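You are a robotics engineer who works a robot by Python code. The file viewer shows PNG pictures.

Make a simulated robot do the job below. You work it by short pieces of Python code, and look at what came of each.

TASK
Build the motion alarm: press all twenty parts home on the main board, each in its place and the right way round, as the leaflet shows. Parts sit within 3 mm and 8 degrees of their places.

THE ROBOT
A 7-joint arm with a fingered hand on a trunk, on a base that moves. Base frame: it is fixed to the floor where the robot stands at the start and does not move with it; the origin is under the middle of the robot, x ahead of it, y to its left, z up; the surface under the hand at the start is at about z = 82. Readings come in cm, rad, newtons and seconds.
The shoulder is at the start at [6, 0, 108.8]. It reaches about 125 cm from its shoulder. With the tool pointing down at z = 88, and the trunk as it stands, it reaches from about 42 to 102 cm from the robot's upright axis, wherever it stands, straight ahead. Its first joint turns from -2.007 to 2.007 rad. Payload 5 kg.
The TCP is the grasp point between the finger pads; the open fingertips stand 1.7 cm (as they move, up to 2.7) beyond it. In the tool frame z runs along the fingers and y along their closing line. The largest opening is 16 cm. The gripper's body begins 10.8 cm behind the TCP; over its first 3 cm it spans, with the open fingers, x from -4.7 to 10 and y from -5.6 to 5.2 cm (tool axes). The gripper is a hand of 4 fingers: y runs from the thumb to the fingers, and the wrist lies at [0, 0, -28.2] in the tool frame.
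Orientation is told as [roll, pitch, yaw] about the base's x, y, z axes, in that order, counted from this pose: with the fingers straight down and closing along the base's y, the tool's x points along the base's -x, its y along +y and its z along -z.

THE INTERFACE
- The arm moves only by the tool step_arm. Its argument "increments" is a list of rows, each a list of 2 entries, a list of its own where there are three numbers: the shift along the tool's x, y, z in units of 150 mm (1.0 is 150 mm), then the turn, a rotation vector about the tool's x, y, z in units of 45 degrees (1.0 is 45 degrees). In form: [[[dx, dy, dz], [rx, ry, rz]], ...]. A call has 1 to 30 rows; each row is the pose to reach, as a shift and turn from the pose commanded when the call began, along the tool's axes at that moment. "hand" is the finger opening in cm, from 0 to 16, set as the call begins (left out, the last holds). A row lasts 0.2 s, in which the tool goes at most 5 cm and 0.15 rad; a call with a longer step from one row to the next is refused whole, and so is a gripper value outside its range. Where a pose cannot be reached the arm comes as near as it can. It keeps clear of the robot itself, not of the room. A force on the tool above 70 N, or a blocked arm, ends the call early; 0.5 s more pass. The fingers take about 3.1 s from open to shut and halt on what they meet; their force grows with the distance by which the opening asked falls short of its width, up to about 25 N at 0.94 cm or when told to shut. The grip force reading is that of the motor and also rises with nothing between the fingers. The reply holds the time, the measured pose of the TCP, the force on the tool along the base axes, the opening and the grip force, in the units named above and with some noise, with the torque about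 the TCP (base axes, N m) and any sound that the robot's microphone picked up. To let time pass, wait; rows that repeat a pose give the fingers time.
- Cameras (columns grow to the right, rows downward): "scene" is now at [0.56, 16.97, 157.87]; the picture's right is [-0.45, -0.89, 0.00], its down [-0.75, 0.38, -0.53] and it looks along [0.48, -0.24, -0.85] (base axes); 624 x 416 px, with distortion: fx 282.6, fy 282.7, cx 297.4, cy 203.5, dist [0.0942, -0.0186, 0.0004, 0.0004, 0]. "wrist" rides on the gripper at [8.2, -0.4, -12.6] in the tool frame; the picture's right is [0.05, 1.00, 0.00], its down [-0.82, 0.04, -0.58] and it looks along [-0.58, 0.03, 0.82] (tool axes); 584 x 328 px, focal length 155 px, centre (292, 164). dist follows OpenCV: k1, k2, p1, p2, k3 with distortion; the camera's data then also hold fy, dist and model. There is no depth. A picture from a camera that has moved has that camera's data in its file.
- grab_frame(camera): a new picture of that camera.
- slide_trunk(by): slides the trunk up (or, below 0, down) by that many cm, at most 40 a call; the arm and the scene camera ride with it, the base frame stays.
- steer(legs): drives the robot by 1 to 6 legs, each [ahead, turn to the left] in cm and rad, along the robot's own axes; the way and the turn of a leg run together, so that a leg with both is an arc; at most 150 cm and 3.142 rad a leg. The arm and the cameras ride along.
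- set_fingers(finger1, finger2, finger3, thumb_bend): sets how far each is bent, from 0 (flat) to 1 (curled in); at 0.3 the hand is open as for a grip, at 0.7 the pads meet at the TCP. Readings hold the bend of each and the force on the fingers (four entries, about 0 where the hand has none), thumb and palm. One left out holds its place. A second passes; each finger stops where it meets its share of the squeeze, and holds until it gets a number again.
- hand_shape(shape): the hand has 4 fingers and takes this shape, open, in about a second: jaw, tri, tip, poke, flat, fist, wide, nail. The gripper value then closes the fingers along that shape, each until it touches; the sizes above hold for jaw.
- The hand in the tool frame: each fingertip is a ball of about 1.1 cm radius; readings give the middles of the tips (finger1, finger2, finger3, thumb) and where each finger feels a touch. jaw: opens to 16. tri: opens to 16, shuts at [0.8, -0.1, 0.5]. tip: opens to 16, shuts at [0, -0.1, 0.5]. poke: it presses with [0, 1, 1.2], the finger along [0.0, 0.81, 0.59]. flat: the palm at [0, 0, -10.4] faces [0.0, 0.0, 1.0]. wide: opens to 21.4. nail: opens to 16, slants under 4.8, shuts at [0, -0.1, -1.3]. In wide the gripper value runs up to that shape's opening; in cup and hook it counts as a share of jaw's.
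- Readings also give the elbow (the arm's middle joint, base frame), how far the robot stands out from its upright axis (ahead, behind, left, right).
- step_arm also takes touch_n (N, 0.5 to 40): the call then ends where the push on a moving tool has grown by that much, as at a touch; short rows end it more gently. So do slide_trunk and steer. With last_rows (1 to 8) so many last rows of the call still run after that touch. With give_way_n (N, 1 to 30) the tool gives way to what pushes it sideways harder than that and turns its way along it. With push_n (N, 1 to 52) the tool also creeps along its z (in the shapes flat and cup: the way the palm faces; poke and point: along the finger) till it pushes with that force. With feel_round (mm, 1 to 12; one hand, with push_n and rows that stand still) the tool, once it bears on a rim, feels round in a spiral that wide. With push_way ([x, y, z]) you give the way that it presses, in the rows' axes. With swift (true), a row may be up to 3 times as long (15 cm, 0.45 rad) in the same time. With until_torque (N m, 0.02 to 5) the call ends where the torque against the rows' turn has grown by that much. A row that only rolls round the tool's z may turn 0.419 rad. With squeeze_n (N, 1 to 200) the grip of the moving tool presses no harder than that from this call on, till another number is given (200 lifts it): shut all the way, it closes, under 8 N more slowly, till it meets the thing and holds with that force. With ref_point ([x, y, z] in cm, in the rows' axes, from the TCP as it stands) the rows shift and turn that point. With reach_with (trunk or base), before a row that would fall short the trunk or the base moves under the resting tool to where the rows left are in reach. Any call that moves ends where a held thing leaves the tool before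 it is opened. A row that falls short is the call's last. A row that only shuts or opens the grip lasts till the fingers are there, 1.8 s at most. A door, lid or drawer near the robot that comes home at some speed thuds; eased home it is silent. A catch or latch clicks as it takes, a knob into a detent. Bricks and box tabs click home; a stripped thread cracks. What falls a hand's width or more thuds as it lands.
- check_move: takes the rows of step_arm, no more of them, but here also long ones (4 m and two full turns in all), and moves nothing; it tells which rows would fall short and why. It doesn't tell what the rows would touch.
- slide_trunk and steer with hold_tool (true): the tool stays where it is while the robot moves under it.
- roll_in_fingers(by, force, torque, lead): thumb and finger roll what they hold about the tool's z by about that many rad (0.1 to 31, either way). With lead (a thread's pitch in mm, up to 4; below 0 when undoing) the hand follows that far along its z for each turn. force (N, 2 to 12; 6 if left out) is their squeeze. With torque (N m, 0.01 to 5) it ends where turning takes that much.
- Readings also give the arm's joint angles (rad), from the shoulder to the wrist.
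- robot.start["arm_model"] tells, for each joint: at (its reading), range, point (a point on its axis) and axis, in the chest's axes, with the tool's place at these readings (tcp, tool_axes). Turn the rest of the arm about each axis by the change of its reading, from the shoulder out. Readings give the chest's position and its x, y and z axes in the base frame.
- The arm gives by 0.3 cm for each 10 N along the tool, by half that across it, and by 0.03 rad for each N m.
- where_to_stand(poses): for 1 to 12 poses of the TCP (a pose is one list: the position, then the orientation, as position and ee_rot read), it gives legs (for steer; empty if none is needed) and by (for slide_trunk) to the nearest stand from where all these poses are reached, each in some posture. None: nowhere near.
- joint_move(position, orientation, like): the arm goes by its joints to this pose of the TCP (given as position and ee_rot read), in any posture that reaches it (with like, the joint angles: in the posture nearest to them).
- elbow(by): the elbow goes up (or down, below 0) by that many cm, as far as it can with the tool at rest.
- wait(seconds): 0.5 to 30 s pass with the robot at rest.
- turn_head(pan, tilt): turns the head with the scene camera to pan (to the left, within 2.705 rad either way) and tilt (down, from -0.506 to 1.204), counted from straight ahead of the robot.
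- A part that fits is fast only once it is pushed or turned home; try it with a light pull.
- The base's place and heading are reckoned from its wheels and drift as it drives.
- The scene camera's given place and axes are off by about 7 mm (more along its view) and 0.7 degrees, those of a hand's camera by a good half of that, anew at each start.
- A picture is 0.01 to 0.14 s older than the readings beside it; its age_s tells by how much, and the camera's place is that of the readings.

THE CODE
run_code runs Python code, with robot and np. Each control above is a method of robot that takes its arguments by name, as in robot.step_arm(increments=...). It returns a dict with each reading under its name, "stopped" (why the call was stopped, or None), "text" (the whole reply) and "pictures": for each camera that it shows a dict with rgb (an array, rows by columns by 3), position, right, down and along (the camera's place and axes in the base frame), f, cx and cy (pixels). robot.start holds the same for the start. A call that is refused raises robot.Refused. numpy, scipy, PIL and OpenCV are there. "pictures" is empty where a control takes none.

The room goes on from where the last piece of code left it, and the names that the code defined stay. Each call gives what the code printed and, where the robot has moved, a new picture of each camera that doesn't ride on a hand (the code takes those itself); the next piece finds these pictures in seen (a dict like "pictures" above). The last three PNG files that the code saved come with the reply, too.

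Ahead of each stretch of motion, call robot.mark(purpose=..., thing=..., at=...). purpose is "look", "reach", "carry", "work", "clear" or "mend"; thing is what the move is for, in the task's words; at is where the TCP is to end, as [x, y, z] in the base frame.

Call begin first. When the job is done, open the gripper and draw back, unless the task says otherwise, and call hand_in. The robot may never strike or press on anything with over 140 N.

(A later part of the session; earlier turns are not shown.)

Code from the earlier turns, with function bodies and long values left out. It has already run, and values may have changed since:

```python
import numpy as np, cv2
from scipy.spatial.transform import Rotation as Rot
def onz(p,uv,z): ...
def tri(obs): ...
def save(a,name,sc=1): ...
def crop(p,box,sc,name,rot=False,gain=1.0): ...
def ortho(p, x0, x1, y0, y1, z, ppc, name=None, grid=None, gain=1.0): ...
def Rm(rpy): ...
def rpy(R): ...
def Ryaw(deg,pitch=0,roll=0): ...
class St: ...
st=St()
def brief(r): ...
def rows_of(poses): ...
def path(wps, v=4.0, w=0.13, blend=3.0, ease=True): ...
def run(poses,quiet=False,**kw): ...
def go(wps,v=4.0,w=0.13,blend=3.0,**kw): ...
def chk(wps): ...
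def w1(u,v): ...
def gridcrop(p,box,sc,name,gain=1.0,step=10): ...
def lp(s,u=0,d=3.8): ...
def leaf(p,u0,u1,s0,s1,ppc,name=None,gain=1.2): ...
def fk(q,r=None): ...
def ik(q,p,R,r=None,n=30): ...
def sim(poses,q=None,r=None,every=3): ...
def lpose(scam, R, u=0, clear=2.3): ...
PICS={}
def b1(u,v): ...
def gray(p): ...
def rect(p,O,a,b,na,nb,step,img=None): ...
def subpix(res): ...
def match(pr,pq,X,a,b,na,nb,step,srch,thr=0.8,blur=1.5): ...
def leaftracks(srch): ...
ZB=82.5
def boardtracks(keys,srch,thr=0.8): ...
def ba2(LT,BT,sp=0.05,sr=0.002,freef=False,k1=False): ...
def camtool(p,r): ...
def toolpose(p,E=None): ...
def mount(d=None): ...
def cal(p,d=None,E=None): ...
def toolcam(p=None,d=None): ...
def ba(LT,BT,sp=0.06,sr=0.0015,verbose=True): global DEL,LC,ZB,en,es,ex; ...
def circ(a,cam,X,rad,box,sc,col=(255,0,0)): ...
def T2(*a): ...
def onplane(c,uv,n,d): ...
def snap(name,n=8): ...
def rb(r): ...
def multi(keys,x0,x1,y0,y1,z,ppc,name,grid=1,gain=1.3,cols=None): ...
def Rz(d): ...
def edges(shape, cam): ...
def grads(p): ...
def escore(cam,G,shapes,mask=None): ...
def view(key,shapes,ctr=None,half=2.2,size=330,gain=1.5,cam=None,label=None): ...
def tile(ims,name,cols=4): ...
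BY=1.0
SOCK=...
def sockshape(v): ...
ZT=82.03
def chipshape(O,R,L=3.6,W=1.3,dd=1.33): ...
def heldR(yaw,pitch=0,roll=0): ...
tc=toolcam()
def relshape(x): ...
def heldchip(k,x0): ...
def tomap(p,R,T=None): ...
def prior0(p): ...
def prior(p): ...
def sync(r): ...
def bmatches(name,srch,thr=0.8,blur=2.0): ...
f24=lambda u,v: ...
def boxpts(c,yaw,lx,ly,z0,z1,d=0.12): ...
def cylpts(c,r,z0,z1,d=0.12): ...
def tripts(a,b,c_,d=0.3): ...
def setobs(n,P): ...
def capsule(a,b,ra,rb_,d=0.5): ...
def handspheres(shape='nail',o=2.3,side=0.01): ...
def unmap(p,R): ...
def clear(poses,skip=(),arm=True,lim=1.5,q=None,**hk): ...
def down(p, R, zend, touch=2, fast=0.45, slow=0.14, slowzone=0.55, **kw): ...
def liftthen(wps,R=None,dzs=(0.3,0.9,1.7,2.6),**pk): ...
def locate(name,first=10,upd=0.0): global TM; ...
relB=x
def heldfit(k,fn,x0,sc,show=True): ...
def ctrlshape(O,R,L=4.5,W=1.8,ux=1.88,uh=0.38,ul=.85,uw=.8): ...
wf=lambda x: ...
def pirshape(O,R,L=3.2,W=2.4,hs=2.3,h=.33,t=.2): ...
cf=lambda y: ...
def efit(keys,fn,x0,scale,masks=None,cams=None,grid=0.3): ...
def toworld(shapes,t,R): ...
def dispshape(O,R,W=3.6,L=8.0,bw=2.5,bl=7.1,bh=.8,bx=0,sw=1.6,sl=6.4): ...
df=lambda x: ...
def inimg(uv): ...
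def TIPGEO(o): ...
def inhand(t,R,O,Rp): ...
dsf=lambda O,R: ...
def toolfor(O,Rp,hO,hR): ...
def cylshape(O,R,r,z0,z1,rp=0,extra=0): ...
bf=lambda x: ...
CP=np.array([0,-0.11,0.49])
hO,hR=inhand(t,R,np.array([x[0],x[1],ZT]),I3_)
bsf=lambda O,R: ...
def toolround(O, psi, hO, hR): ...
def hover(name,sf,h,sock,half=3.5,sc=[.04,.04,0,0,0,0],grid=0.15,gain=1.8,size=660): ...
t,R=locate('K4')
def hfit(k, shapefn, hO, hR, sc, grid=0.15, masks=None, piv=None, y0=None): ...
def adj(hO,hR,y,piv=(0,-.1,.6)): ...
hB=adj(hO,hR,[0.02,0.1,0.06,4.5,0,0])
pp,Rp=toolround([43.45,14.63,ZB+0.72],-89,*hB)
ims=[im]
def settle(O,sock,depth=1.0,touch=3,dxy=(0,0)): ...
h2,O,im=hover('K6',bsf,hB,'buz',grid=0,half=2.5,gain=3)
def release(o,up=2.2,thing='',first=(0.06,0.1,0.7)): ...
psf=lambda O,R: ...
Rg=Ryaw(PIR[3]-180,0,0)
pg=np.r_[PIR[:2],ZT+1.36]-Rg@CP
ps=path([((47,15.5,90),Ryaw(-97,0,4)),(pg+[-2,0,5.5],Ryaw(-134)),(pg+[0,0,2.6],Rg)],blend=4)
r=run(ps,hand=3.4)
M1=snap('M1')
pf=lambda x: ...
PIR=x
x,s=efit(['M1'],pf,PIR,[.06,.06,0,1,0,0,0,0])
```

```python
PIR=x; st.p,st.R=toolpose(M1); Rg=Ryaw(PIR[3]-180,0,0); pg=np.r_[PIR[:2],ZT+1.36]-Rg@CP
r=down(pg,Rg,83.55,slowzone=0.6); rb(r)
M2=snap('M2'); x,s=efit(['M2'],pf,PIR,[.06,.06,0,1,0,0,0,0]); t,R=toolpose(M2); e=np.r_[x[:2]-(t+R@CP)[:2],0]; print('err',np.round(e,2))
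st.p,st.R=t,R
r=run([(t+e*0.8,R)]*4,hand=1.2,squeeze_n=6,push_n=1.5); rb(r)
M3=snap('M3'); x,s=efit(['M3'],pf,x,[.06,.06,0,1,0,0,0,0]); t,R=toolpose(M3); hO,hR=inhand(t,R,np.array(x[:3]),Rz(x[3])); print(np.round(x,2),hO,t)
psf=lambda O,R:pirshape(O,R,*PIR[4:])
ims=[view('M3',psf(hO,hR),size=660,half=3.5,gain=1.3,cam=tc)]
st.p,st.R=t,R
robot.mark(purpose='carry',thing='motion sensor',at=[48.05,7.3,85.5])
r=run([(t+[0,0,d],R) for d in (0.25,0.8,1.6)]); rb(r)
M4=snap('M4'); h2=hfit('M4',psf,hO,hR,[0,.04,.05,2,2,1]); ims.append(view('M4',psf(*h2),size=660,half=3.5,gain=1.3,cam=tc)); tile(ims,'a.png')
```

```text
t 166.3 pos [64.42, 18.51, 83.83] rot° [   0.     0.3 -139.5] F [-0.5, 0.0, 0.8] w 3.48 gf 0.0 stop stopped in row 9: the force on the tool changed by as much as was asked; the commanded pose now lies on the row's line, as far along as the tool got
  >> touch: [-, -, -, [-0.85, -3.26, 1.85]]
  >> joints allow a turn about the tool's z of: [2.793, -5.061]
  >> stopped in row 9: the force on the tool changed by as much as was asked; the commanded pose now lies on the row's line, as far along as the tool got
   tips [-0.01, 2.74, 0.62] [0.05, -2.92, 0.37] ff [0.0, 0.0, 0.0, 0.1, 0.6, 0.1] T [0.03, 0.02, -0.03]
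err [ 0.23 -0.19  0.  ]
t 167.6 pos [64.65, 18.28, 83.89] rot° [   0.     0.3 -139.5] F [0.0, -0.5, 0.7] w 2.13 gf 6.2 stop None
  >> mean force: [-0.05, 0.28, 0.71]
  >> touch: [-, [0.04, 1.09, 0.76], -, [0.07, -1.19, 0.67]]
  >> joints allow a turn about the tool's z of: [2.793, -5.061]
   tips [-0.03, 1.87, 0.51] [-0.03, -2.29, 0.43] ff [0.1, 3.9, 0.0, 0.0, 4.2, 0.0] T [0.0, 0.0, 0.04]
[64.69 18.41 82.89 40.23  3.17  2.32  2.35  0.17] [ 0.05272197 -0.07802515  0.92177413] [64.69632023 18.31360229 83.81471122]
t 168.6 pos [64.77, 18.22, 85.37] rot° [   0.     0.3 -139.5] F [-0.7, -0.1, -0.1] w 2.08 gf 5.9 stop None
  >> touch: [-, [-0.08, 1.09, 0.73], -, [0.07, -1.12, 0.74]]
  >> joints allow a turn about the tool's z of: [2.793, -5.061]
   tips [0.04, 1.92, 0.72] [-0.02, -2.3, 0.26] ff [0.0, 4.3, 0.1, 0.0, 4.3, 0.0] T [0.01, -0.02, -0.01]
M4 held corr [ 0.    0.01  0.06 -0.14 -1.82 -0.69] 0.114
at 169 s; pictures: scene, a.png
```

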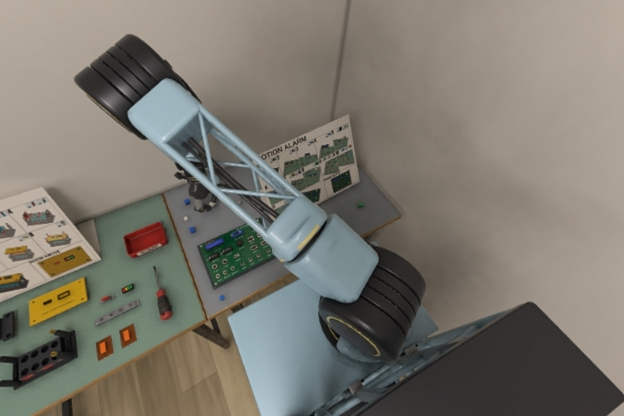

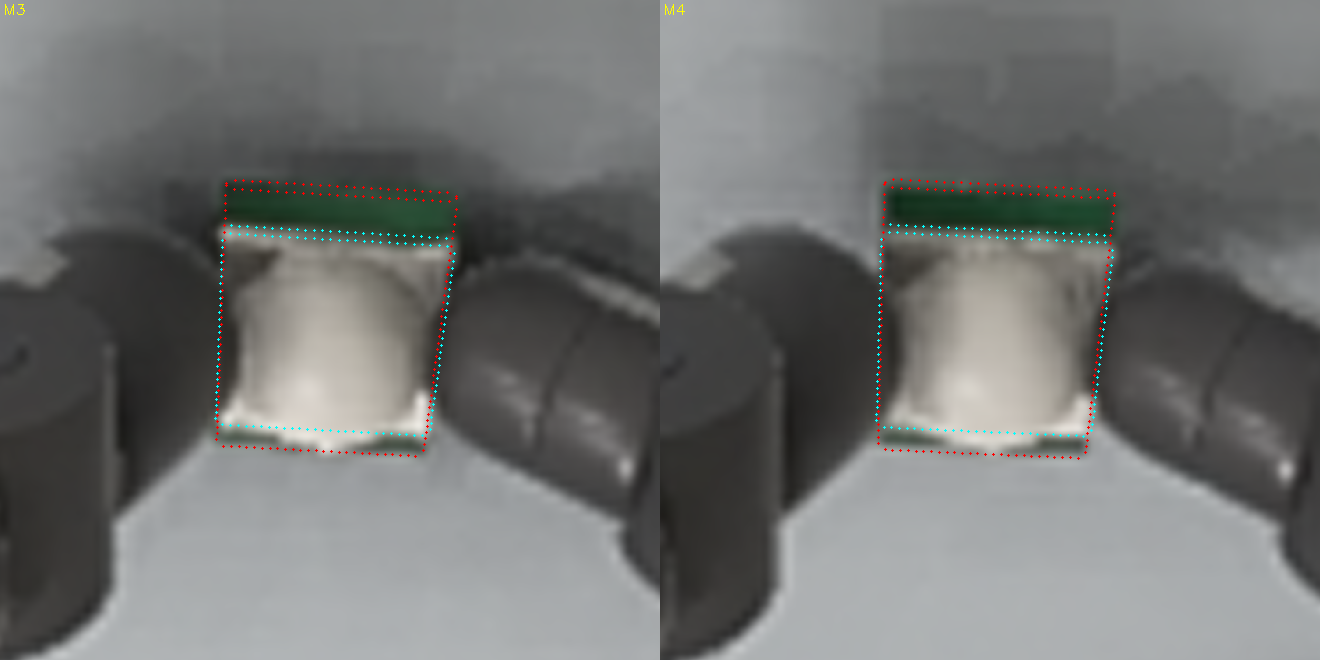

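```python
setobs('pir',None); hP=adj(hO,hR,[0,0.01,0.05,0,0,-0.5]); sync(st.r)
SOCK['pir'][1:3]=[47.97,7.3]
pp,Rp=toolfor([47.97,7.3,ZB+0.05+0.86],Rz(91),*hP); print(pp,np.degrees(rpy(Rp)))
clear([(pp,Rp)],shape='tip',o=2.8,side=.26,lim=1.2,skip=('s_pir',))
ps=path([((63,17,88.8),Ryaw(-134)),(pp+[1.5,1,3.8],Ryaw(-93)),(pp+[0,0,1.2],Rp)],v=3.5,blend=3); clear(ps,shape='tip',o=2.2,side=.26,lim=1.5)
r=run(ps); rb(r)
def hover(name,sf,h,sock,half=3.5,sc=[.04,.04,0,0,0,0],grid=0.15,gain=1.8,size=660,h0=0):
    snap(name); t,R=locate(name); h2=hfit(name,sf,*h,sc,grid=grid); O=t+R@h2[0]; Rw=R@h2[1]; Bm=O-Rw[:,2]*h0
    print('   foot',np.round(Bm,2),np.round(np.degrees(Rot.from_matrix(Rw).as_euler('xyz')),1),'err',np.round(Bm[:2]-SOCK[sock][1:3],2),'over board',round(Bm[2]-ZB,2))
    st.p,st.R=t,R
    return h2,Bm,view(name,sockshape(SOCK[sock])+toworld(sf(*h2),t,R),ctr=np.r_[SOCK[sock][1:3],ZB+1],size=size,half=half,gain=gain)
h2,O,im=hover('M5',psf,hP,'pir',sc=[0,.04,.05,2,1.5,1],h0=.86,gain=1.3,size=800); tile([im],'a.png')
```

```text
[48.04000268  7.2425059  85.4951016 ] [-3.71059814e-02  3.32959257e-01 -8.91238929e+01]
clear(1): [('th-s_rel2', 0.14, 0), ('f2-board', 0.19, 0), ('th-board', 0.31, 0), ('th-s_rel1', 1.15, 0)] q [-0.16  0.95 -0.01  2.15  0.38  0.04 -0.24]
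clear(9): [('th-s_rel2', 1.29, 8), ('f2-board', 1.38, 8), ('f2-s_pir', 1.39, 8)] q [-0.16  0.92 -0.01  2.16  0.23  0.06 -0.09]
t 171.0 pos [47.76, 7.35, 87.08] rot° [ -0.6   0.5 -89.4] F [0.9, 0.1, -0.3] w 2.08 gf 6.4 stop None
  >> touch: [-, [-0.01, 1.16, 0.72], -, [-0.05, -1.11, 0.66]]
  >> joints allow a turn about the tool's z of: [4.189, -4.363]
   tips [0.04, 1.92, 0.72] [-0.01, -2.08, 0.3] ff [0.0, 3.9, 0.0, 0.0, 4.0, 0.0] T [-0.01, 0.02, -0.02]
M5 n 12 res 0.21 E [-0.01  0.02  0.14] [-0.0004 -0.0009 -0.0026] tcp [47.87  7.29 87.12] [ -0.58   0.42 -89.44]
M5 held corr [ 0.    0.09  0.06  2.11 -0.86 -1.13] 0.154
   foot [47.83  7.33 85.22] [ 2.7  0.7 91.8] err [-0.14  0.03] over board 1.61
at 171 s; pictures: scene, a.png
```

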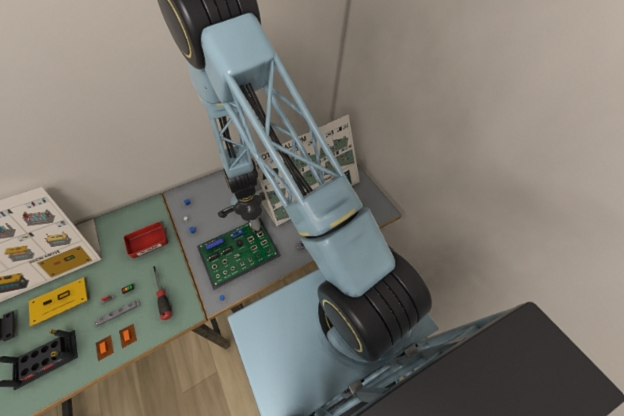

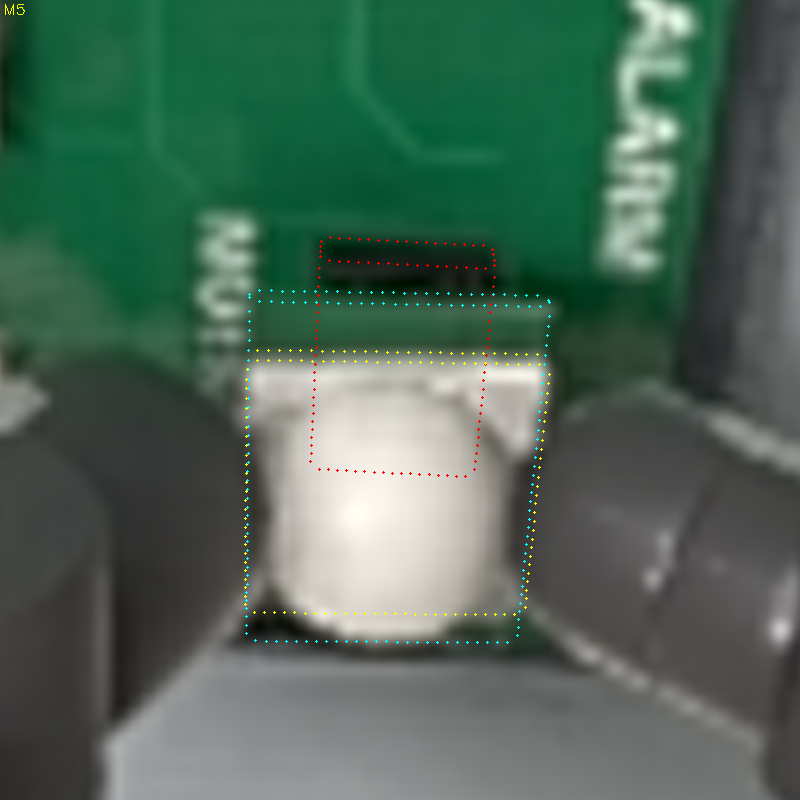

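```python
hP2=adj(*hP,[0,0.09,-0.02,2,0,-1.0]); SOCK['pir'][1:3]=[47.98,7.29]
pp,Rp=toolfor([47.98,7.29,ZB+0.75+0.86],Rz(91),*hP2)
r=go([(pp,Rp)],v=0.5,w=0.04)
h2,O,im=hover('M6',psf,hP2,'pir',sc=[0,.03,0,0,0,0],grid=0,h0=.86,gain=1.3); ims=[im]
r=settle(O,'pir',1.1,4)
h2,O,im=hover('M7',psf,hP2,'pir',sc=[0,.03,0,0,0,0],grid=0,h0=.86,gain=1.3); ims.append(im); tile(ims,'a.png')
```

```text
t 172.3 pos [47.82, 7.32, 86.01] rot° [  2.1   0.3 -89.8] F [0.7, -0.5, 0.0] w 2.09 gf 5.9 stop None
  >> touch: [-, [0.06, 1.08, 0.8], -, [-0.07, -1.14, 0.69]]
  >> joints allow a turn about the tool's z of: [4.538, -4.712]
M6 n 10 res 0.21 E [-0.07 -0.04  0.03] [-0.0001  0.0003 -0.0004] tcp [47.91  7.16 86.01] [  2.17   0.3  -89.84]
M6 held corr [ 0.   -0.02  0.    0.    0.    0.  ] 0.149
   foot [47.94  7.22 84.19] [-0.2  0.1 91.3] err [-0.04 -0.07] over board 0.58
t 174.2 pos [47.86, 7.29, 85.51] rot° [  2.1   0.2 -90. ] F [-0.3, -0.8, 1.6] w 2.15 gf 5.8 stop stopped in row 7: the force on the tool changed by as much as was asked; the commanded pose now lies on the row's line, as far along as the tool got
  >> touch: [-, [-0.05, 1.1, 0.79], -, [-0.02, -1.09, 0.71]]
  >> joints allow a turn about the tool's z of: [4.538, -4.712]
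  >> heard: snap
  >> stopped in row 7: the force on the tool changed by as much as was asked; the commanded pose now lies on the row's line, as far along as the tool got
   tips [0.04, 1.92, 0.72] [-0.01, -2.08, 0.3] ff [0.0, 4.4, 0.0, 0.0, 4.8, 0.0] T [0.01, -0.01, 0.0]
M7 n 12 res 0.17 E [-0.02  0.03  0.11] [-0.0011 -0.0006 -0.0009] tcp [47.99  7.27 85.55] [  2.13   0.21 -89.95]
M7 held corr [ 0.   -0.04  0.    0.    0.    0.  ] 0.139
   foot [47.99  7.32 83.74] [-0.2  0.1 91.2] err [0.01 0.03] over board 0.12
at 174 s; pictures: scene, a.png
```

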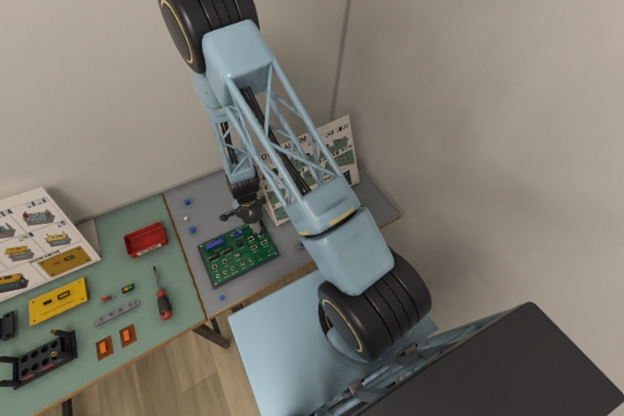

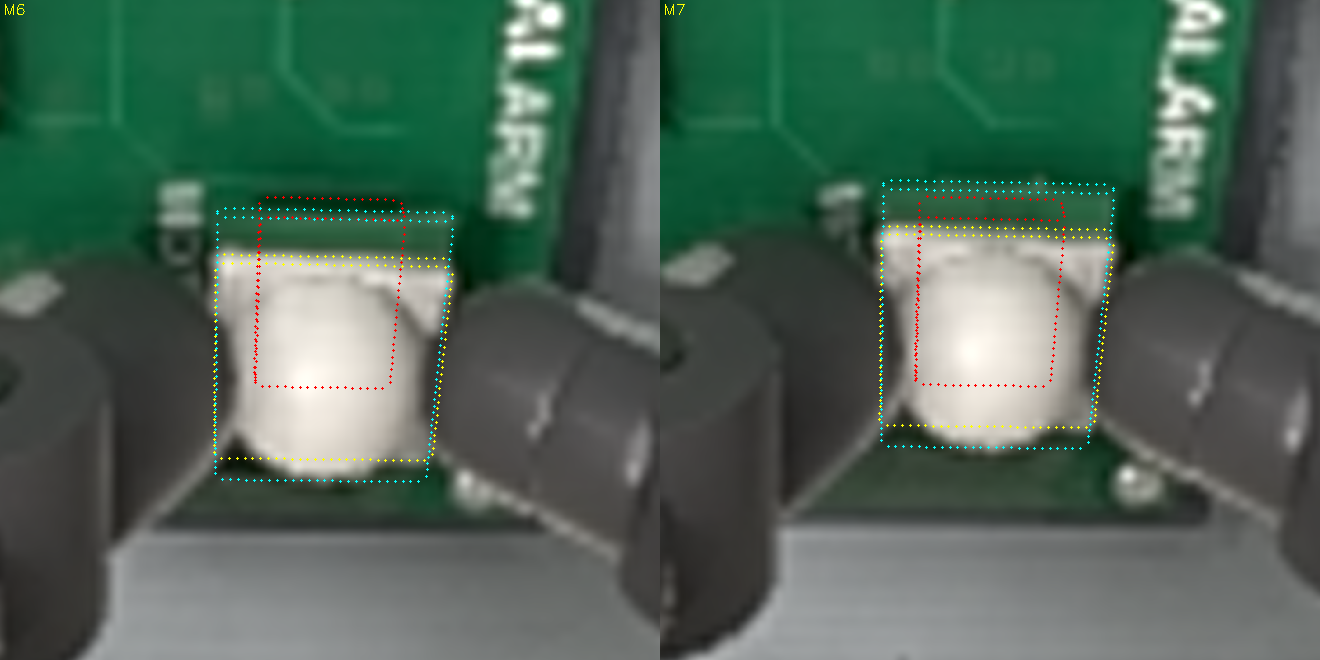

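```python
setobs('pir',np.r_[boxpts((47.98,7.3),BY,2.4,3.2,ZB,84.75),cylpts((47.98,7.3),1.05,84,85.3),cylpts((47.98,7.3),0.75,84,85.85)])
multi(['B1','E2','G1'],40,72,28,56,85,16,'a.png',2,1.2)
multi(['W1','C1','C2','L3'],28,44,-26,0,84,26,'b.png',2,1.2,2)
```

```text
at 174 s; pictures: a.png, b.png
```

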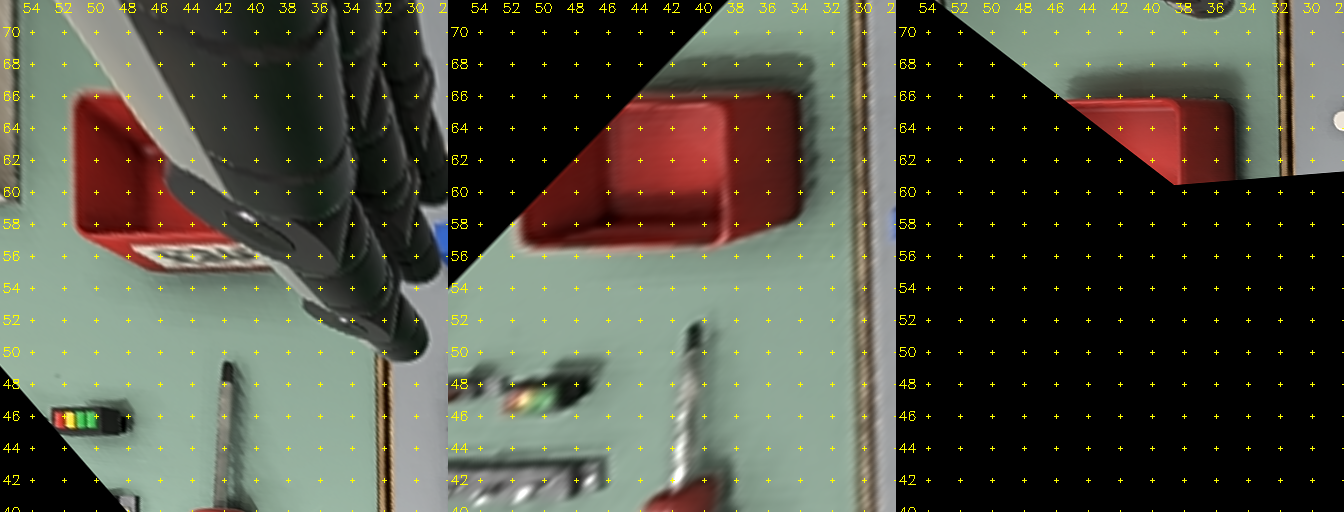

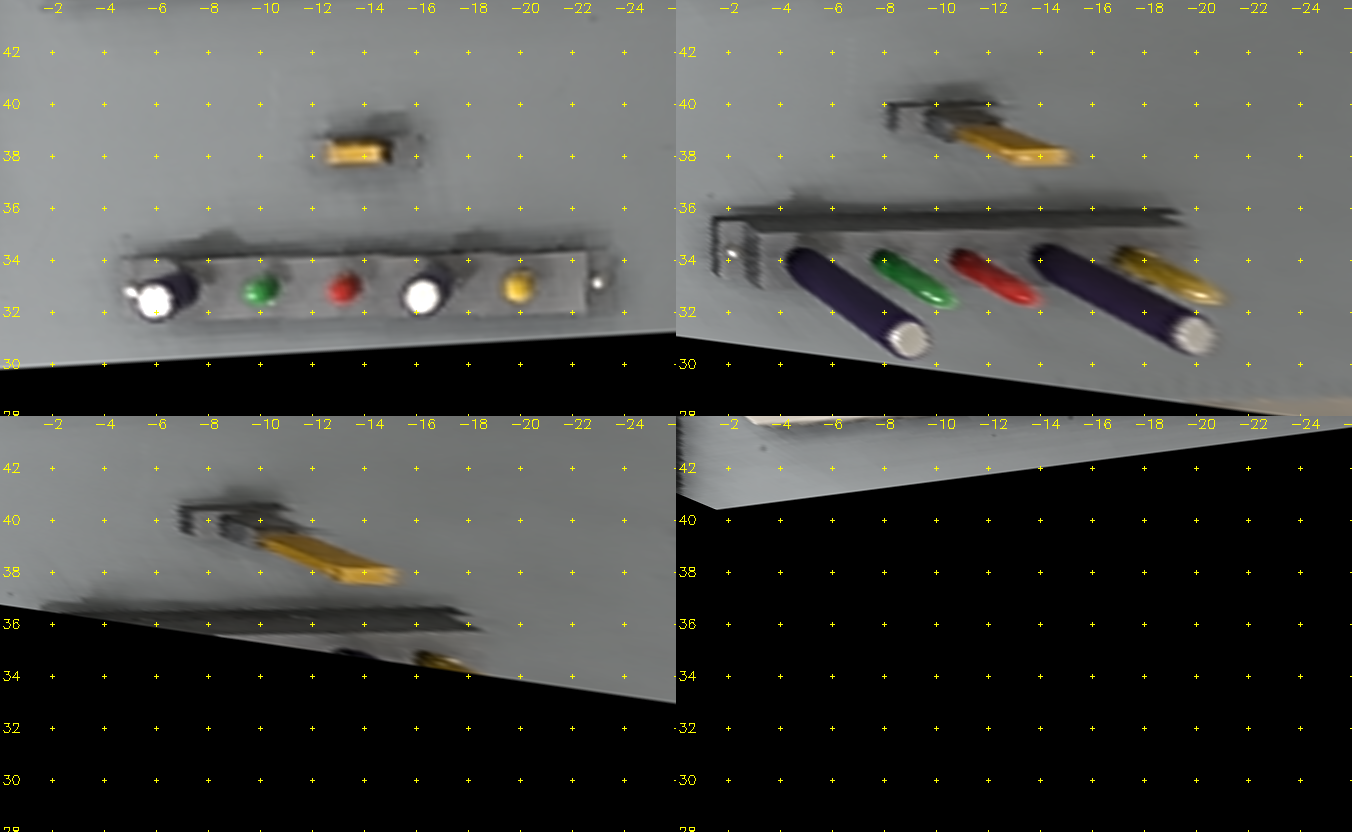

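```python
setobs('tray',boxpts((61.3,45),0,9.8,13.2,82,85.2,.3))
r=release(2.8,thing='motion sensor')
rsf=lambda O,R:[('box',O,R,1.87,1.5,.51,2.03)]
def wfit(k,sf,x0,z=None,yawfree=True,keys=None,grid=0.3):
    z=ZT if z is None else z
    fn=lambda x:sf(np.array([x[0],x[1],z]),Rz(x[2]))
    x,s=efit(keys or [k],fn,x0[:3],[.06,.06,1.5 if yawfree else 0],grid=grid); return x,s,fn(x)
def approach(ps,o,thing,pg,**ck):
    robot.mark(purpose='reach',thing=thing,at=list(map(float,pg))); r=run(ps,hand=o); return r
Rg=Ryaw(relA[2]-180,0,3); pg=np.r_[relA[:2],ZT+1.75]-Rg@CP
ps=path([((49.5,10,90),Ryaw(-100,0,2)),(pg+[-1,-2,5.5],Ryaw(-168,0,3)),(pg+[0,0,2.6],Rg)],blend=4)
clear(ps,shape='tip',o=2.8,lim=1.5); clear([(pg,Rg)],shape='tip',o=2.4,side=.26,lim=1.5,skip=('relA',))
r=approach(ps,2.5,'relay',pg)
N1=snap('N1'); x,s,sh=wfit('N1',rsf,relA); print(np.round(x,2),s,toolpose(N1)[0]); relA=x
tile([view('N1',sh,ctr=[x[0],x[1],83.5],size=660,half=3.5,gain=1.3)],'a.png')
```

```text
t 176.3 pos [47.98, 7.44, 87.68] rot° [  2.3   0.3 -90. ] F [0.6, 0.3, -0.5] w 2.84 gf 0.0 stop None
  >> joints allow a turn about the tool's z of: [5.585, -5.934]
clear(13): [] q [-0.87  1.12 -0.52  1.74  0.89  0.55  1.31]
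clear(1): [('th-table', 0.54, 0), ('f2-table', 0.66, 0), ('f1-table', 1.2, 0), ('f3-table', 1.2, 0)] q [-0.9   1.18 -0.56  1.72  1.    0.58  1.24]
t 179.4 pos [57.93, 28.75, 86.81] rot° [   3.     0.2 -176.2] F [0.1, 0.9, -0.8] w 2.39 gf 0.2 stop None
  >> joints allow a turn about the tool's z of: [1.92, -5.934]
[57.94 28.61  2.82] 0.09163806960718962 [58.01415006 28.71168523 86.73587437]
at 179 s; pictures: scene, a.png
```

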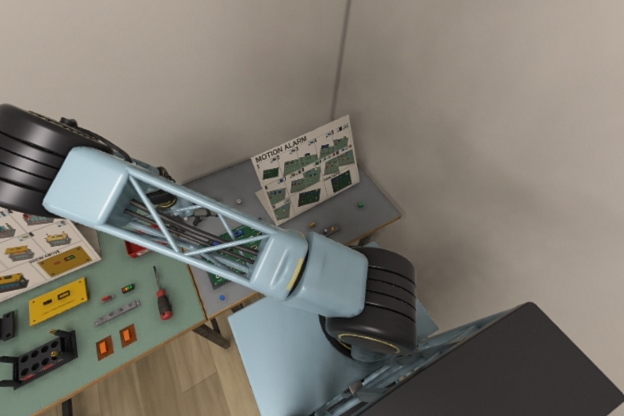

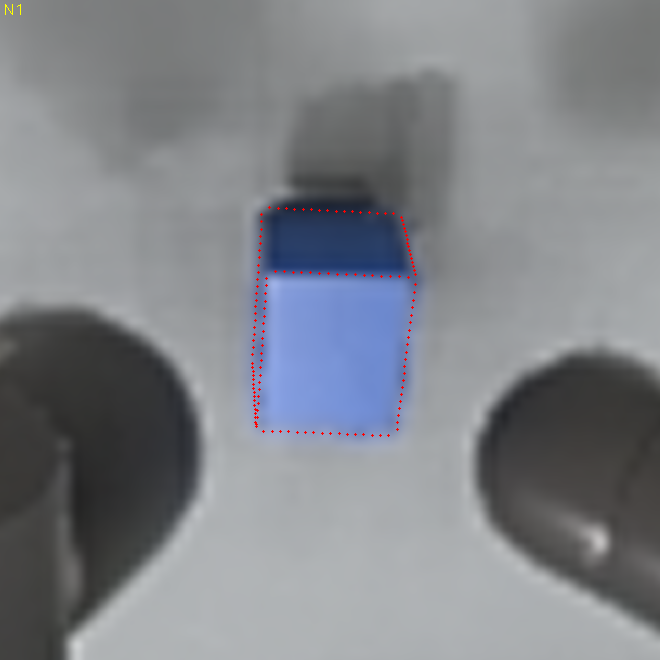

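```python
def grasp(tag,sf,x0,Rg,hc,hand,sq=6,z=None,yawfree=True,half=3,gain=1.4,rows=3):
    # from the hover: down to the grip height, re-centre by the picture, shut; gives the part's pose in the hand
    z=ZT if z is None else z
    st.p,st.R=toolpose(PICS[tag+'1']); pg=np.r_[x0[:2],z+hc]-Rg@CP
    go([(pg+[0,0,1.0],Rg),(pg,Rg)],v=1.1,blend=0.8)
    p=snap(tag+'2'); x,s,sh=wfit(tag+'2',sf,x0,z,yawfree); t,R=toolpose(p); e=np.r_[x[:2],z+hc]-(t+R@CP); print('   err',np.round(e,2),round(s,3))
    ims=[view(tag+'2',sh,ctr=np.r_[x[:2],z+hc],size=440,half=half,gain=gain)]
    st.p,st.R=t,R; e[2]*=0.5
    r=run([(t+e*0.85,R)]*rows,hand=hand,squeeze_n=sq); rb(r)
    p=snap(tag+'3'); x,s,sh=wfit(tag+'3',sf,x,z,yawfree); t,R=toolpose(p); h=inhand(t,R,np.r_[x[:2],z],Rz(x[2])); print('   part',np.round(x,2),'in hand',np.round(h[0],2),round(s,3))
    ims.append(view(tag+'3',sh,ctr=np.r_[x[:2],z+hc],size=440,half=half,gain=gain)); st.p,st.R=t,R
    return h,ims,r
Rg=Ryaw(relA[2]-180,0,3)
hA,ims,r=grasp('N',rsf,relA,Rg,1.72,0.3)
setobs('relA',None)
pp,Rp=toolfor([43.57,6.17,ZB+0.07],Rz(91),*hA); print(pp,np.degrees(rpy(Rp)))
clear([(pp,Rp)],shape='tip',o=2.1,side=.26,lim=1.2,skip=('s_rel2',))
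ps=liftthen([((56.5,26,89.8),Ryaw(-168,0,3)),(pp+[1.5,2,4.3],Ryaw(-95,0,3)),(pp+[0,0,1.3],Rp)],dzs=(0.3,1.0,2.0),v=4,blend=3.5); clear(ps[2:],shape='tip',o=1.5,side=.26,lim=1.5)
if r['grasp_force']>4:
    robot.mark(purpose='carry',thing='relay',at=list(pp)); r=run(ps); rb(r)
    h2,O,im=hover('N4',rsf,hA,'rel2',sc=[0,.04,.05,2,2,1],gain=1.3,size=440,half=3); ims.append(im)
tile(ims,'a.png')
```

```text
t 180.6 pos [57.62, 28.48, 84.41] rot° [ 3.000e+00  1.000e-01 -1.772e+02] F [-0.5, -0.1, -0.4] w 2.39 gf 0.0 stop None
  >> joints allow a turn about the tool's z of: [1.92, -5.934]
   err [ 0.13 -0.03 -0.07] 0.09
t 181.7 pos [57.73, 28.38, 84.35] rot° [ 3.000e+00  1.000e-01 -1.772e+02] F [0.5, 0.5, 0.0] w 1.15 gf 5.9 stop None
  >> mean force: [-0.06, 0.3, 0.24]
  >> touch: [-, [-0.02, 0.72, 0.48], -, [0.01, -0.65, 0.47]]
  >> joints allow a turn about the tool's z of: [1.92, -5.934]
   tips [-0.04, 1.68, 0.59] [-0.02, -1.8, 0.45] ff [0.0, 2.4, 0.1, 0.0, 2.6, 0.1] T [0.01, -0.03, 0.0]
   part [57.79 28.3   4.74] in hand [ 0.04 -0.    2.28] 0.132
[43.45555927  6.12964504 85.96089522] [  2.89180417   0.13219557 -90.85349503]
clear(1): [('f2-pir', 0.21, 0), ('th-s_ter2', 0.26, 0), ('th-board', 0.65, 0), ('f2-board', 0.75, 0), ('f2-s_pir', 1.04, 0)] q [-0.04  0.94  0.11  2.29  0.58 -0.16 -0.46]
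clear(15): [('f2-pir', 1.17, 14), ('f3-leaflet', 1.46, 14)] q [-0.12  0.9   0.03  2.3   0.24 -0.12 -0.09]
t 185.6 pos [43.27, 6.16, 87.19] rot° [  2.7  -0.2 -91.1] F [0.0, 0.1, -0.1] w 1.15 gf 5.8 stop None
  >> touch: [-, [-0.04, 0.76, 0.48], -, [0.0, -0.74, 0.44]]
  >> joints allow a turn about the tool's z of: [4.538, -4.712]
   tips [-0.04, 1.68, 0.59] [-0.02, -1.8, 0.45] ff [0.1, 5.1, 0.0, 0.1, 5.2, 0.1] T [0.03, -0.01, 0.03]
N4 n 13 res 0.15 E [-0.07  0.    0.06] [-0.0005 -0.0003 -0.0012] tcp [43.34  6.1  87.17] [  2.68  -0.15 -91.13]
N4 held corr [ 0.   -0.02  0.02 -1.99 -0.07 -0.53] 0.118
   foot [43.48  6.13 84.87] [-1.8  0.4 91.2] err [-0.09 -0.04] over board 1.26
at 186 s; pictures: scene, a.png
```

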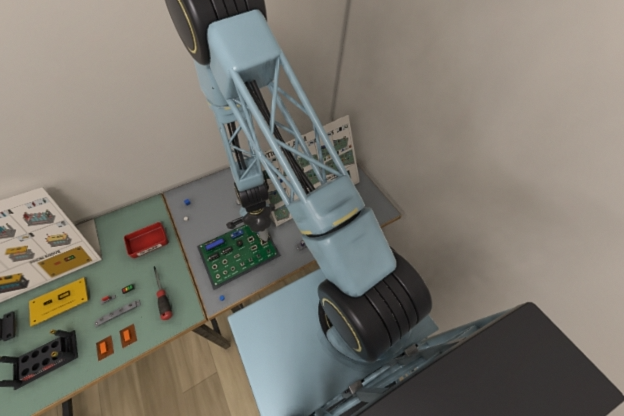

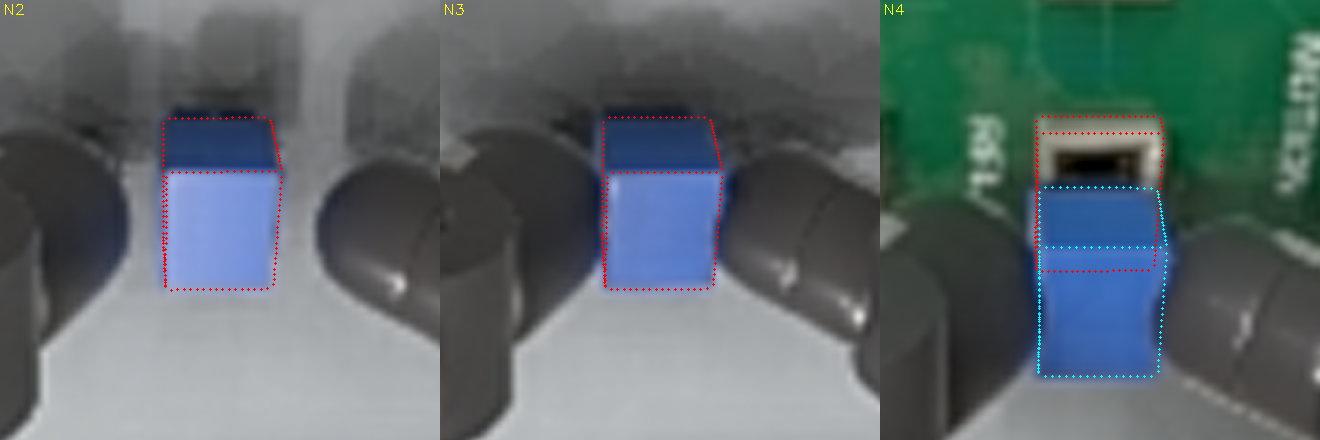

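```python
tile([view(k,rsf(*h),ctr=[0,0,1.1],size=460,half=1.8,gain=1.3,cam=tc,label=l) for k,h,l in(('N3',hA,'N3'),('N4',hA,'N4 as grasped'),('N4',h2,'N4 fit'))],'a.png')
```

```text
at 186 s; pictures: a.png
```

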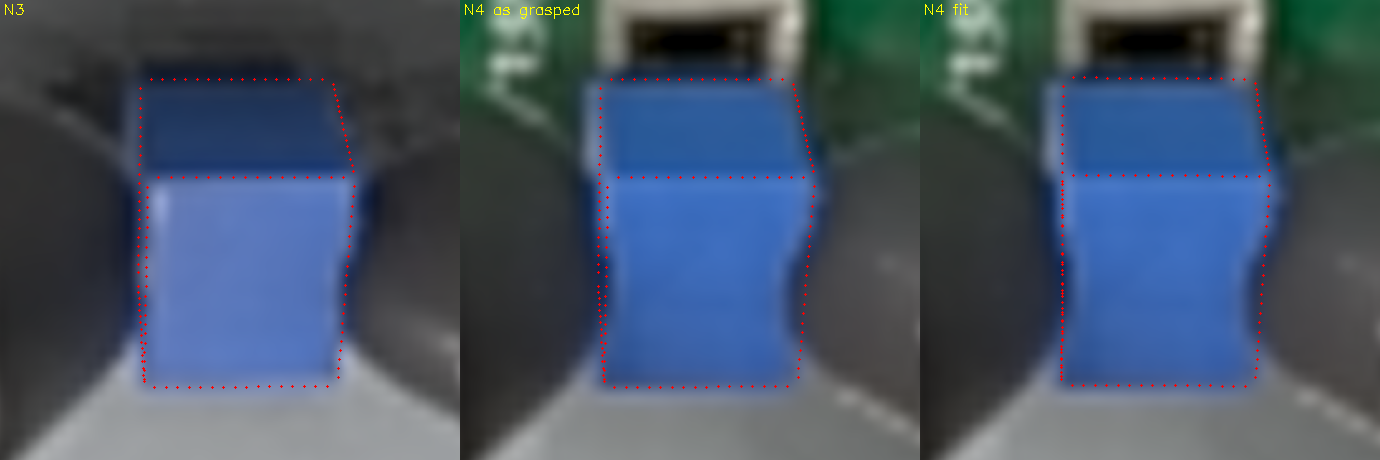

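```python
def insert(tag,sf,h,sock,Rw=None,psi=None,top=0.58,touch=4,h0=0,gain=1.3,half=2.6,sc=[0,.03,0,0,0,0],depth=1.05):
    O=np.r_[SOCK[sock][1:3],ZB+top+0.25+h0]
    pp,Rp=toolfor(O,Rw,*h) if psi is None else toolround(O,psi,*h)
    go([(pp,Rp)],v=0.5,w=0.04,quiet=True)
    h2,B,im=hover(tag+'5',sf,h,sock,sc=sc,grid=0,h0=h0,gain=gain,size=440,half=half); ims=[im]
    r=settle(B,sock,depth,touch)
    h2,B,im=hover(tag+'6',sf,h,sock,sc=sc,grid=0,h0=h0,gain=gain,size=440,half=half); ims.append(im)
    return r,B,ims
hA2=adj(*hA,[0,-0.02,0.01,1.5,0,0])
r,B,ims=insert('N',rsf,hA2,'rel2',Rz(91)); tile(ims,'a.png')
```

```text
N5 n 13 res 0.23 E [-0.02  0.05  0.08] [-0.0001 -0.0006 -0.0012] tcp [43.59  6.17 86.82] [  4.36   0.49 -90.92]
N5 held corr [ 0. -0.  0.  0.  0.  0.] 0.12
   foot [43.7   6.22 84.53] [ 0.  -0.4 90.9] err [0.12 0.06] over board 0.92
t 188.6 pos [43.34, 6.18, 85.89] rot° [  4.2   0.6 -91. ] F [-0.5, 0.0, 1.0] w 1.14 gf 6.2 stop None
  >> touch: [-, [0.08, 0.79, 0.52], -, [0.01, -0.68, 0.42]]
  >> joints allow a turn about the tool's z of: [4.712, -4.887]
   tips [-0.04, 1.68, 0.59] [-0.02, -1.8, 0.45] ff [0.0, 5.3, 0.1, 0.0, 5.6, 0.1] T [0.01, 0.04, -0.01]
N6 n 12 res 0.19 E [-0.01  0.03  0.06] [ 0.0001 -0.0004 -0.0017] tcp [43.55  6.12 85.89] [  4.23   0.57 -90.89]
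N6 held corr [0.   0.02 0.   0.   0.   0.  ] 0.121
   foot [43.67  6.18 83.6 ] [ 0.1 -0.4 91. ] err [0.09 0.01] over board -0.01
at 189 s; pictures: scene, a.png
```

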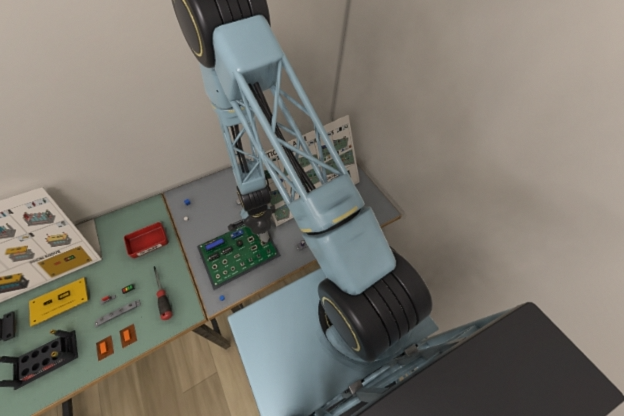

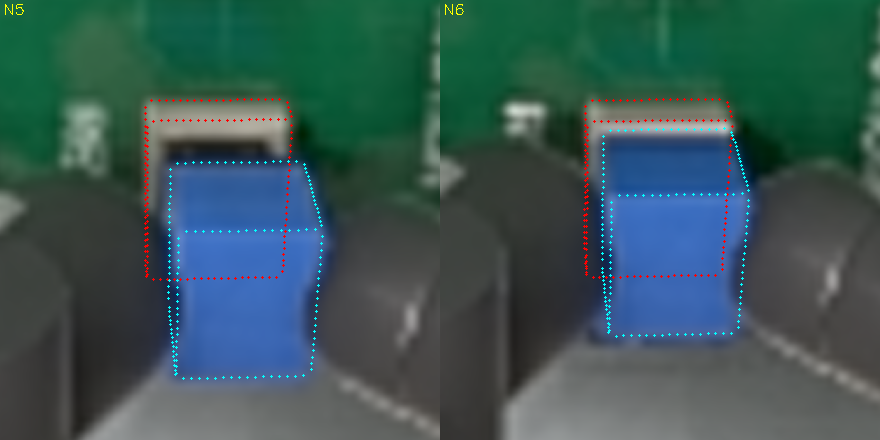

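```python
def press(n=8,rows=4,thing='',dxy=(0,0),**kw):
    robot.mark(purpose='work',thing=thing,at=list(map(float,st.p-[0,0,.1])))
    p=st.p+np.r_[dxy,0]; R=st.R.copy()
    r=run([(p,R)]*rows,push_n=n,push_way=list(R.T@[0,0,-1.]),**kw); rb(r); return r
r=press(8,4,'relay',dxy=(-0.05,0))
h2,B,im=hover('N7',rsf,hA2,'rel2',sc=[0,.03,.06,1,0,0],grid=0,gain=1.3,size=600,half=2.6); tile([im],'a.png')
```

```text
t 189.5 pos [43.49, 6.02, 85.83] rot° [  4.4   0.7 -91. ] F [-1.8, 0.2, 7.4] w 1.19 gf 6.6 stop None
  >> mean force: [-0.97, -0.58, 6.76]
  >> touch: [-, [-0.07, 0.75, 0.52], -, [0.06, -0.76, 0.52]]
  >> joints allow a turn about the tool's z of: [4.712, -4.887]
  >> heard: snap
   tips [0.01, 1.57, 0.64] [-0.01, -1.71, 0.44] ff [0.0, 6.6, 0.0, 0.1, 7.5, 0.0] T [0.01, -0.05, 0.03]
N7 n 12 res 0.19 E [-0.07  0.11  0.06] [-0.0003  0.0003 -0.0012] tcp [43.51  6.11 85.76] [  4.34   0.62 -90.92]
N7 held corr [ 0.    0.01 -0.09 -2.22  0.    0.  ] 0.129
   foot [43.69  6.17 83.57] [-2.2 -0.4 90.9] err [0.12 0.  ] over board -0.04
at 190 s; pictures: scene, a.png
```

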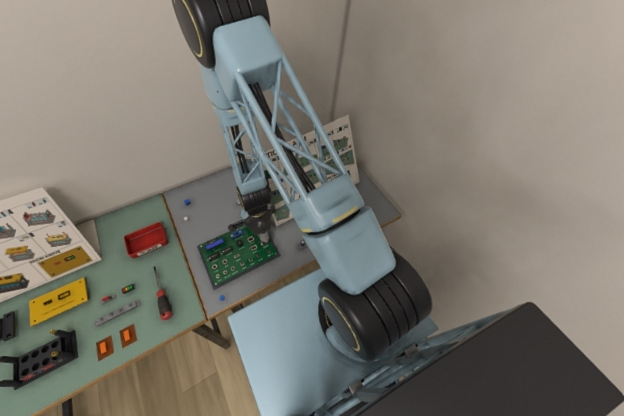

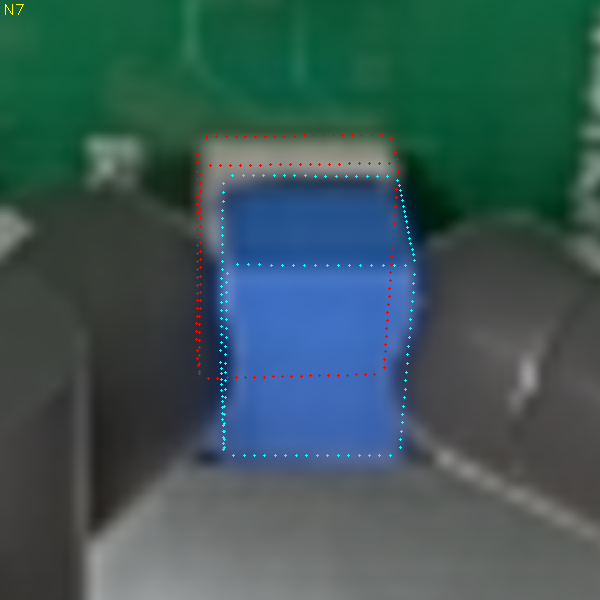

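```python
def path(wps,v=4.0,w=0.13,blend=3.0,ease=True):
    P=[st.p]+[np.array(a,float) for a,_ in wps]; Rs=[st.R]+[b for _,b in wps]
    eu=np.array([rpy(R) for R in Rs]); eu[:,2]=np.unwrap(eu[:,2])
    Q=np.array([np.r_[p/v,r/w] for p,r in zip(P,eu)])
    def nrm(d): return np.maximum(np.linalg.norm(d[...,:3],axis=-1),np.linalg.norm(d[...,3:],axis=-1))
    pts=[Q[0]]
    for i in range(1,len(Q)-1):
        a,b,c=Q[i-1],Q[i],Q[i+1]; la,lc=max(nrm(b-a),1e-6),max(nrm(c-b),1e-6)
        A=b+(a-b)*min(0.5,blend/v/la); C=b+(c-b)*min(0.5,blend/v/lc)
        for t in np.linspace(0,1,12): pts.append((1-t)**2*A+2*t*(1-t)*b+t*t*C)
    pts.append(Q[-1]); pts=np.array(pts); s=np.r_[0,np.cumsum(nrm(np.diff(pts,axis=0)))]; L=s[-1]
    if ease and L>0.3:
        n=int(np.ceil(L+1.3)); wt=np.ones(n); wt[0]=0.55; wt[-1]=0.35
        if n>2: wt[-2]=0.8
    else: n=max(1,int(np.ceil(L))); wt=np.ones(n)
    out=[]
    for x in np.cumsum(wt)/wt.sum()*L:
        q=np.array([np.interp(x,s,pts[:,k]) for k in range(6)]); out.append((q[:3]*v,Rm(q[3:]*w)))
    out[-1]=(P[-1],Rs[-1]); return out
def rows_of(poses):
    rows=[]; prev=np.zeros(3)
    for p,R in poses:
        rv=Rot.from_matrix(st.R.T@R).as_rotvec(); a=np.linalg.norm(rv)
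        if a>1e-6:
            alt=rv*(a-2*np.pi)/a
            if np.linalg.norm(alt-prev)<np.linalg.norm(rv-prev): rv=alt
        prev=rv; rows.append([list(map(float,st.R.T@(p-st.p)/15)),list(map(float,rv/(np.pi/4)))])
    return rows
def unload(): 
    f=st.r['ft_force'][2]; st.p=st.p-[0,0,0.03*max(f,0)]
setobs('rel2',boxpts((43.65,6.15),BY,1.5,1.87,ZB,85.72))
unload(); r=release(1.95,thing='relay',first=(0.2,0.28,0.9),up=2.4)
Rg=Ryaw(relB[2],0,3); pg=np.r_[relB[:2],ZT+1.72]-Rg@CP
ps=path([((45,8,90),Ryaw(-76,0,3)),((58,18,90.5),Ryaw(15,0,3)),(pg+[-1,-1,5],Ryaw(92,0,3)),(pg+[0,0,2.6],Rg)],blend=4,w=0.14)
clear(ps,shape='tip',o=2.5,lim=1.5); clear([(pg,Rg)],shape='tip',o=2.4,side=.26,lim=1.5,skip=('relB',))
print(robot.check_move(increments=rows_of(ps[:30]))['text'])
```

```text
t 190.9 pos [43.59, 6.15, 88.03] rot° [  4.4   0.7 -91. ] F [-0.5, 1.3, 0.6] w 1.83 gf 0.1 stop None
  >> joints allow a turn about the tool's z of: [4.712, -4.887]
clear(26): [('f2-pir', 1.37, 0), ('th-backwall', 1.4, 25), ('wrist-backwall', 1.46, 25), ('th-rel2', 1.48, 0)] q [ 0.05  1.31  0.7   1.34 -0.94  0.89 -2.44]
clear(1): [('th-table', 0.51, 0), ('f2-table', 0.63, 0), ('f1-table', 1.17, 0), ('f3-table', 1.17, 0), ('th-backwall', 1.42, 0), ('wrist-backwall', 1.46, 0), ('f3-white', 1.48, 0)] q [-0.67  1.3  -0.53  1.32  0.78  0.8   2.82]
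every row is in reach
fingertips at the last pose, as now bent (base frame): [[60.2, 21.4, 88.4], [69.2, 26.3, 86.3], [59.0, 27.3, 88.4], [73.3, 27.1, 86.3]]
at 191 s; pictures: scene
```

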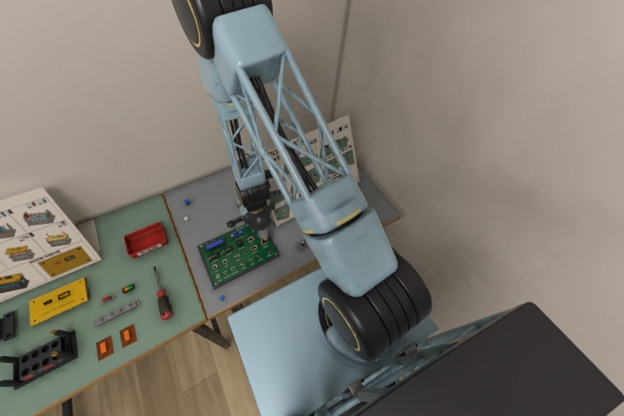

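```python
r=approach(ps,2.5,'relay',pg); print(r['joint angles'],r['elbow'])
O1=snap('O1'); x,s,sh=wfit('O1',rsf,relB); print(np.round(x,2),s,toolpose(O1)[0]); relB=x
ims=[view('O1',sh,ctr=[x[0],x[1],83.5],size=440,half=3,gain=1.3)]
if s>0.07:
    Rg=Ryaw(relB[2],0,3.5); hB,im2,r=grasp('O',rsf,relB,Rg,1.8,0.3); ims+=im2
tile(ims,'a.png')
setobs('relB',None)
pp,Rp=toolfor([43.52,10.19,ZB+0.07],Rz(91),*hB); print(pp,np.degrees(rpy(Rp)))
ps=liftthen([((69,24.5,89.8),Ryaw(100,0,3)),(pp+[2,1.5,4.3],Rp),(pp+[0,0,1.3],Rp)],dzs=(0.3,1.0,2.0),v=4,blend=3.5); q=clear(ps[2:],shape='tip',o=1.5,side=.26,lim=1.5)
clear([(pp,Rp)],shape='tip',o=2.0,side=.26,lim=1.2,skip=('s_rel1',),q=q); print(robot.check_move(increments=rows_of(ps))['text'])
```

```text
t 196.8 pos [70.98, 26.88, 86.82] rot° [2.900e+00 1.000e-01 1.014e+02] F [0.1, 0.9, 0.1] w 2.39 gf 0.2 stop None
  >> joints allow a turn about the tool's z of: [6.283, -0.698]
[0.037, 1.307, 0.681, 1.34, -0.92, 0.876, -2.438] [48.05, 0.46, 143.91]
[ 71.47  26.65 101.82] 0.10063476455142827 [71.14433282 26.86950396 86.74875747]
t 198.0 pos [71.48, 26.38, 84.39] rot° [  3.7   0.3 101.9] F [0.7, -0.3, 0.1] w 2.39 gf 0.0 stop None
  >> joints allow a turn about the tool's z of: [6.283, -0.524]
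   err [-0.06  0.31  0.04] 0.094
t 199.1 pos [71.38, 26.72, 84.2] rot° [  3.7   0.3 101.9] F [0.1, -0.2, -0.5] w 1.33 gf 6.1 stop None
  >> mean force: [-0.17, 0.13, -0.12]
  >> touch: [-, [0.01, 0.68, 0.46], -, [0.01, -0.72, 0.43]]
  >> joints allow a turn about the tool's z of: [6.283, -0.698]
   tips [-0.01, 1.58, 0.67] [-0.01, -1.93, 0.4] ff [0.0, 4.8, 0.0, 0.1, 4.9, 0.0] T [-0.01, -0.01, 0.01]
   part [ 71.49  26.68 102.75] in hand [ 0.03 -0.16  2.11] 0.088
[43.49644722 10.23117569 85.80127281] [ 3.63985407  0.25292565 90.29354669]
clear(12): [('wrist-backwall', 1.03, 0), ('th-pir', 1.41, 11), ('th-backwall', 1.44, 0), ('th-s_rel1', 1.45, 11)] q [ 0.04  0.95  0.29  2.21 -1.28  0.24 -1.73]
clear(1): [('f2-s_ter1', 0.44, 0), ('th-board', 0.47, 0), ('th-pir', 0.55, 0), ('f2-board', 0.62, 0), ('th-ctrl', 0.88, 0)] q [ 0.01  0.97  0.25  2.2  -1.31  0.21 -1.69]
every row is in reach
fingertips at the last pose, as now bent (base frame): [[31.5, 7.3, 89.1], [41.7, 10.3, 86.8], [31.6, 13.3, 88.9], [45.2, 10.3, 86.8]]
at 199 s; pictures: scene, a.png
```

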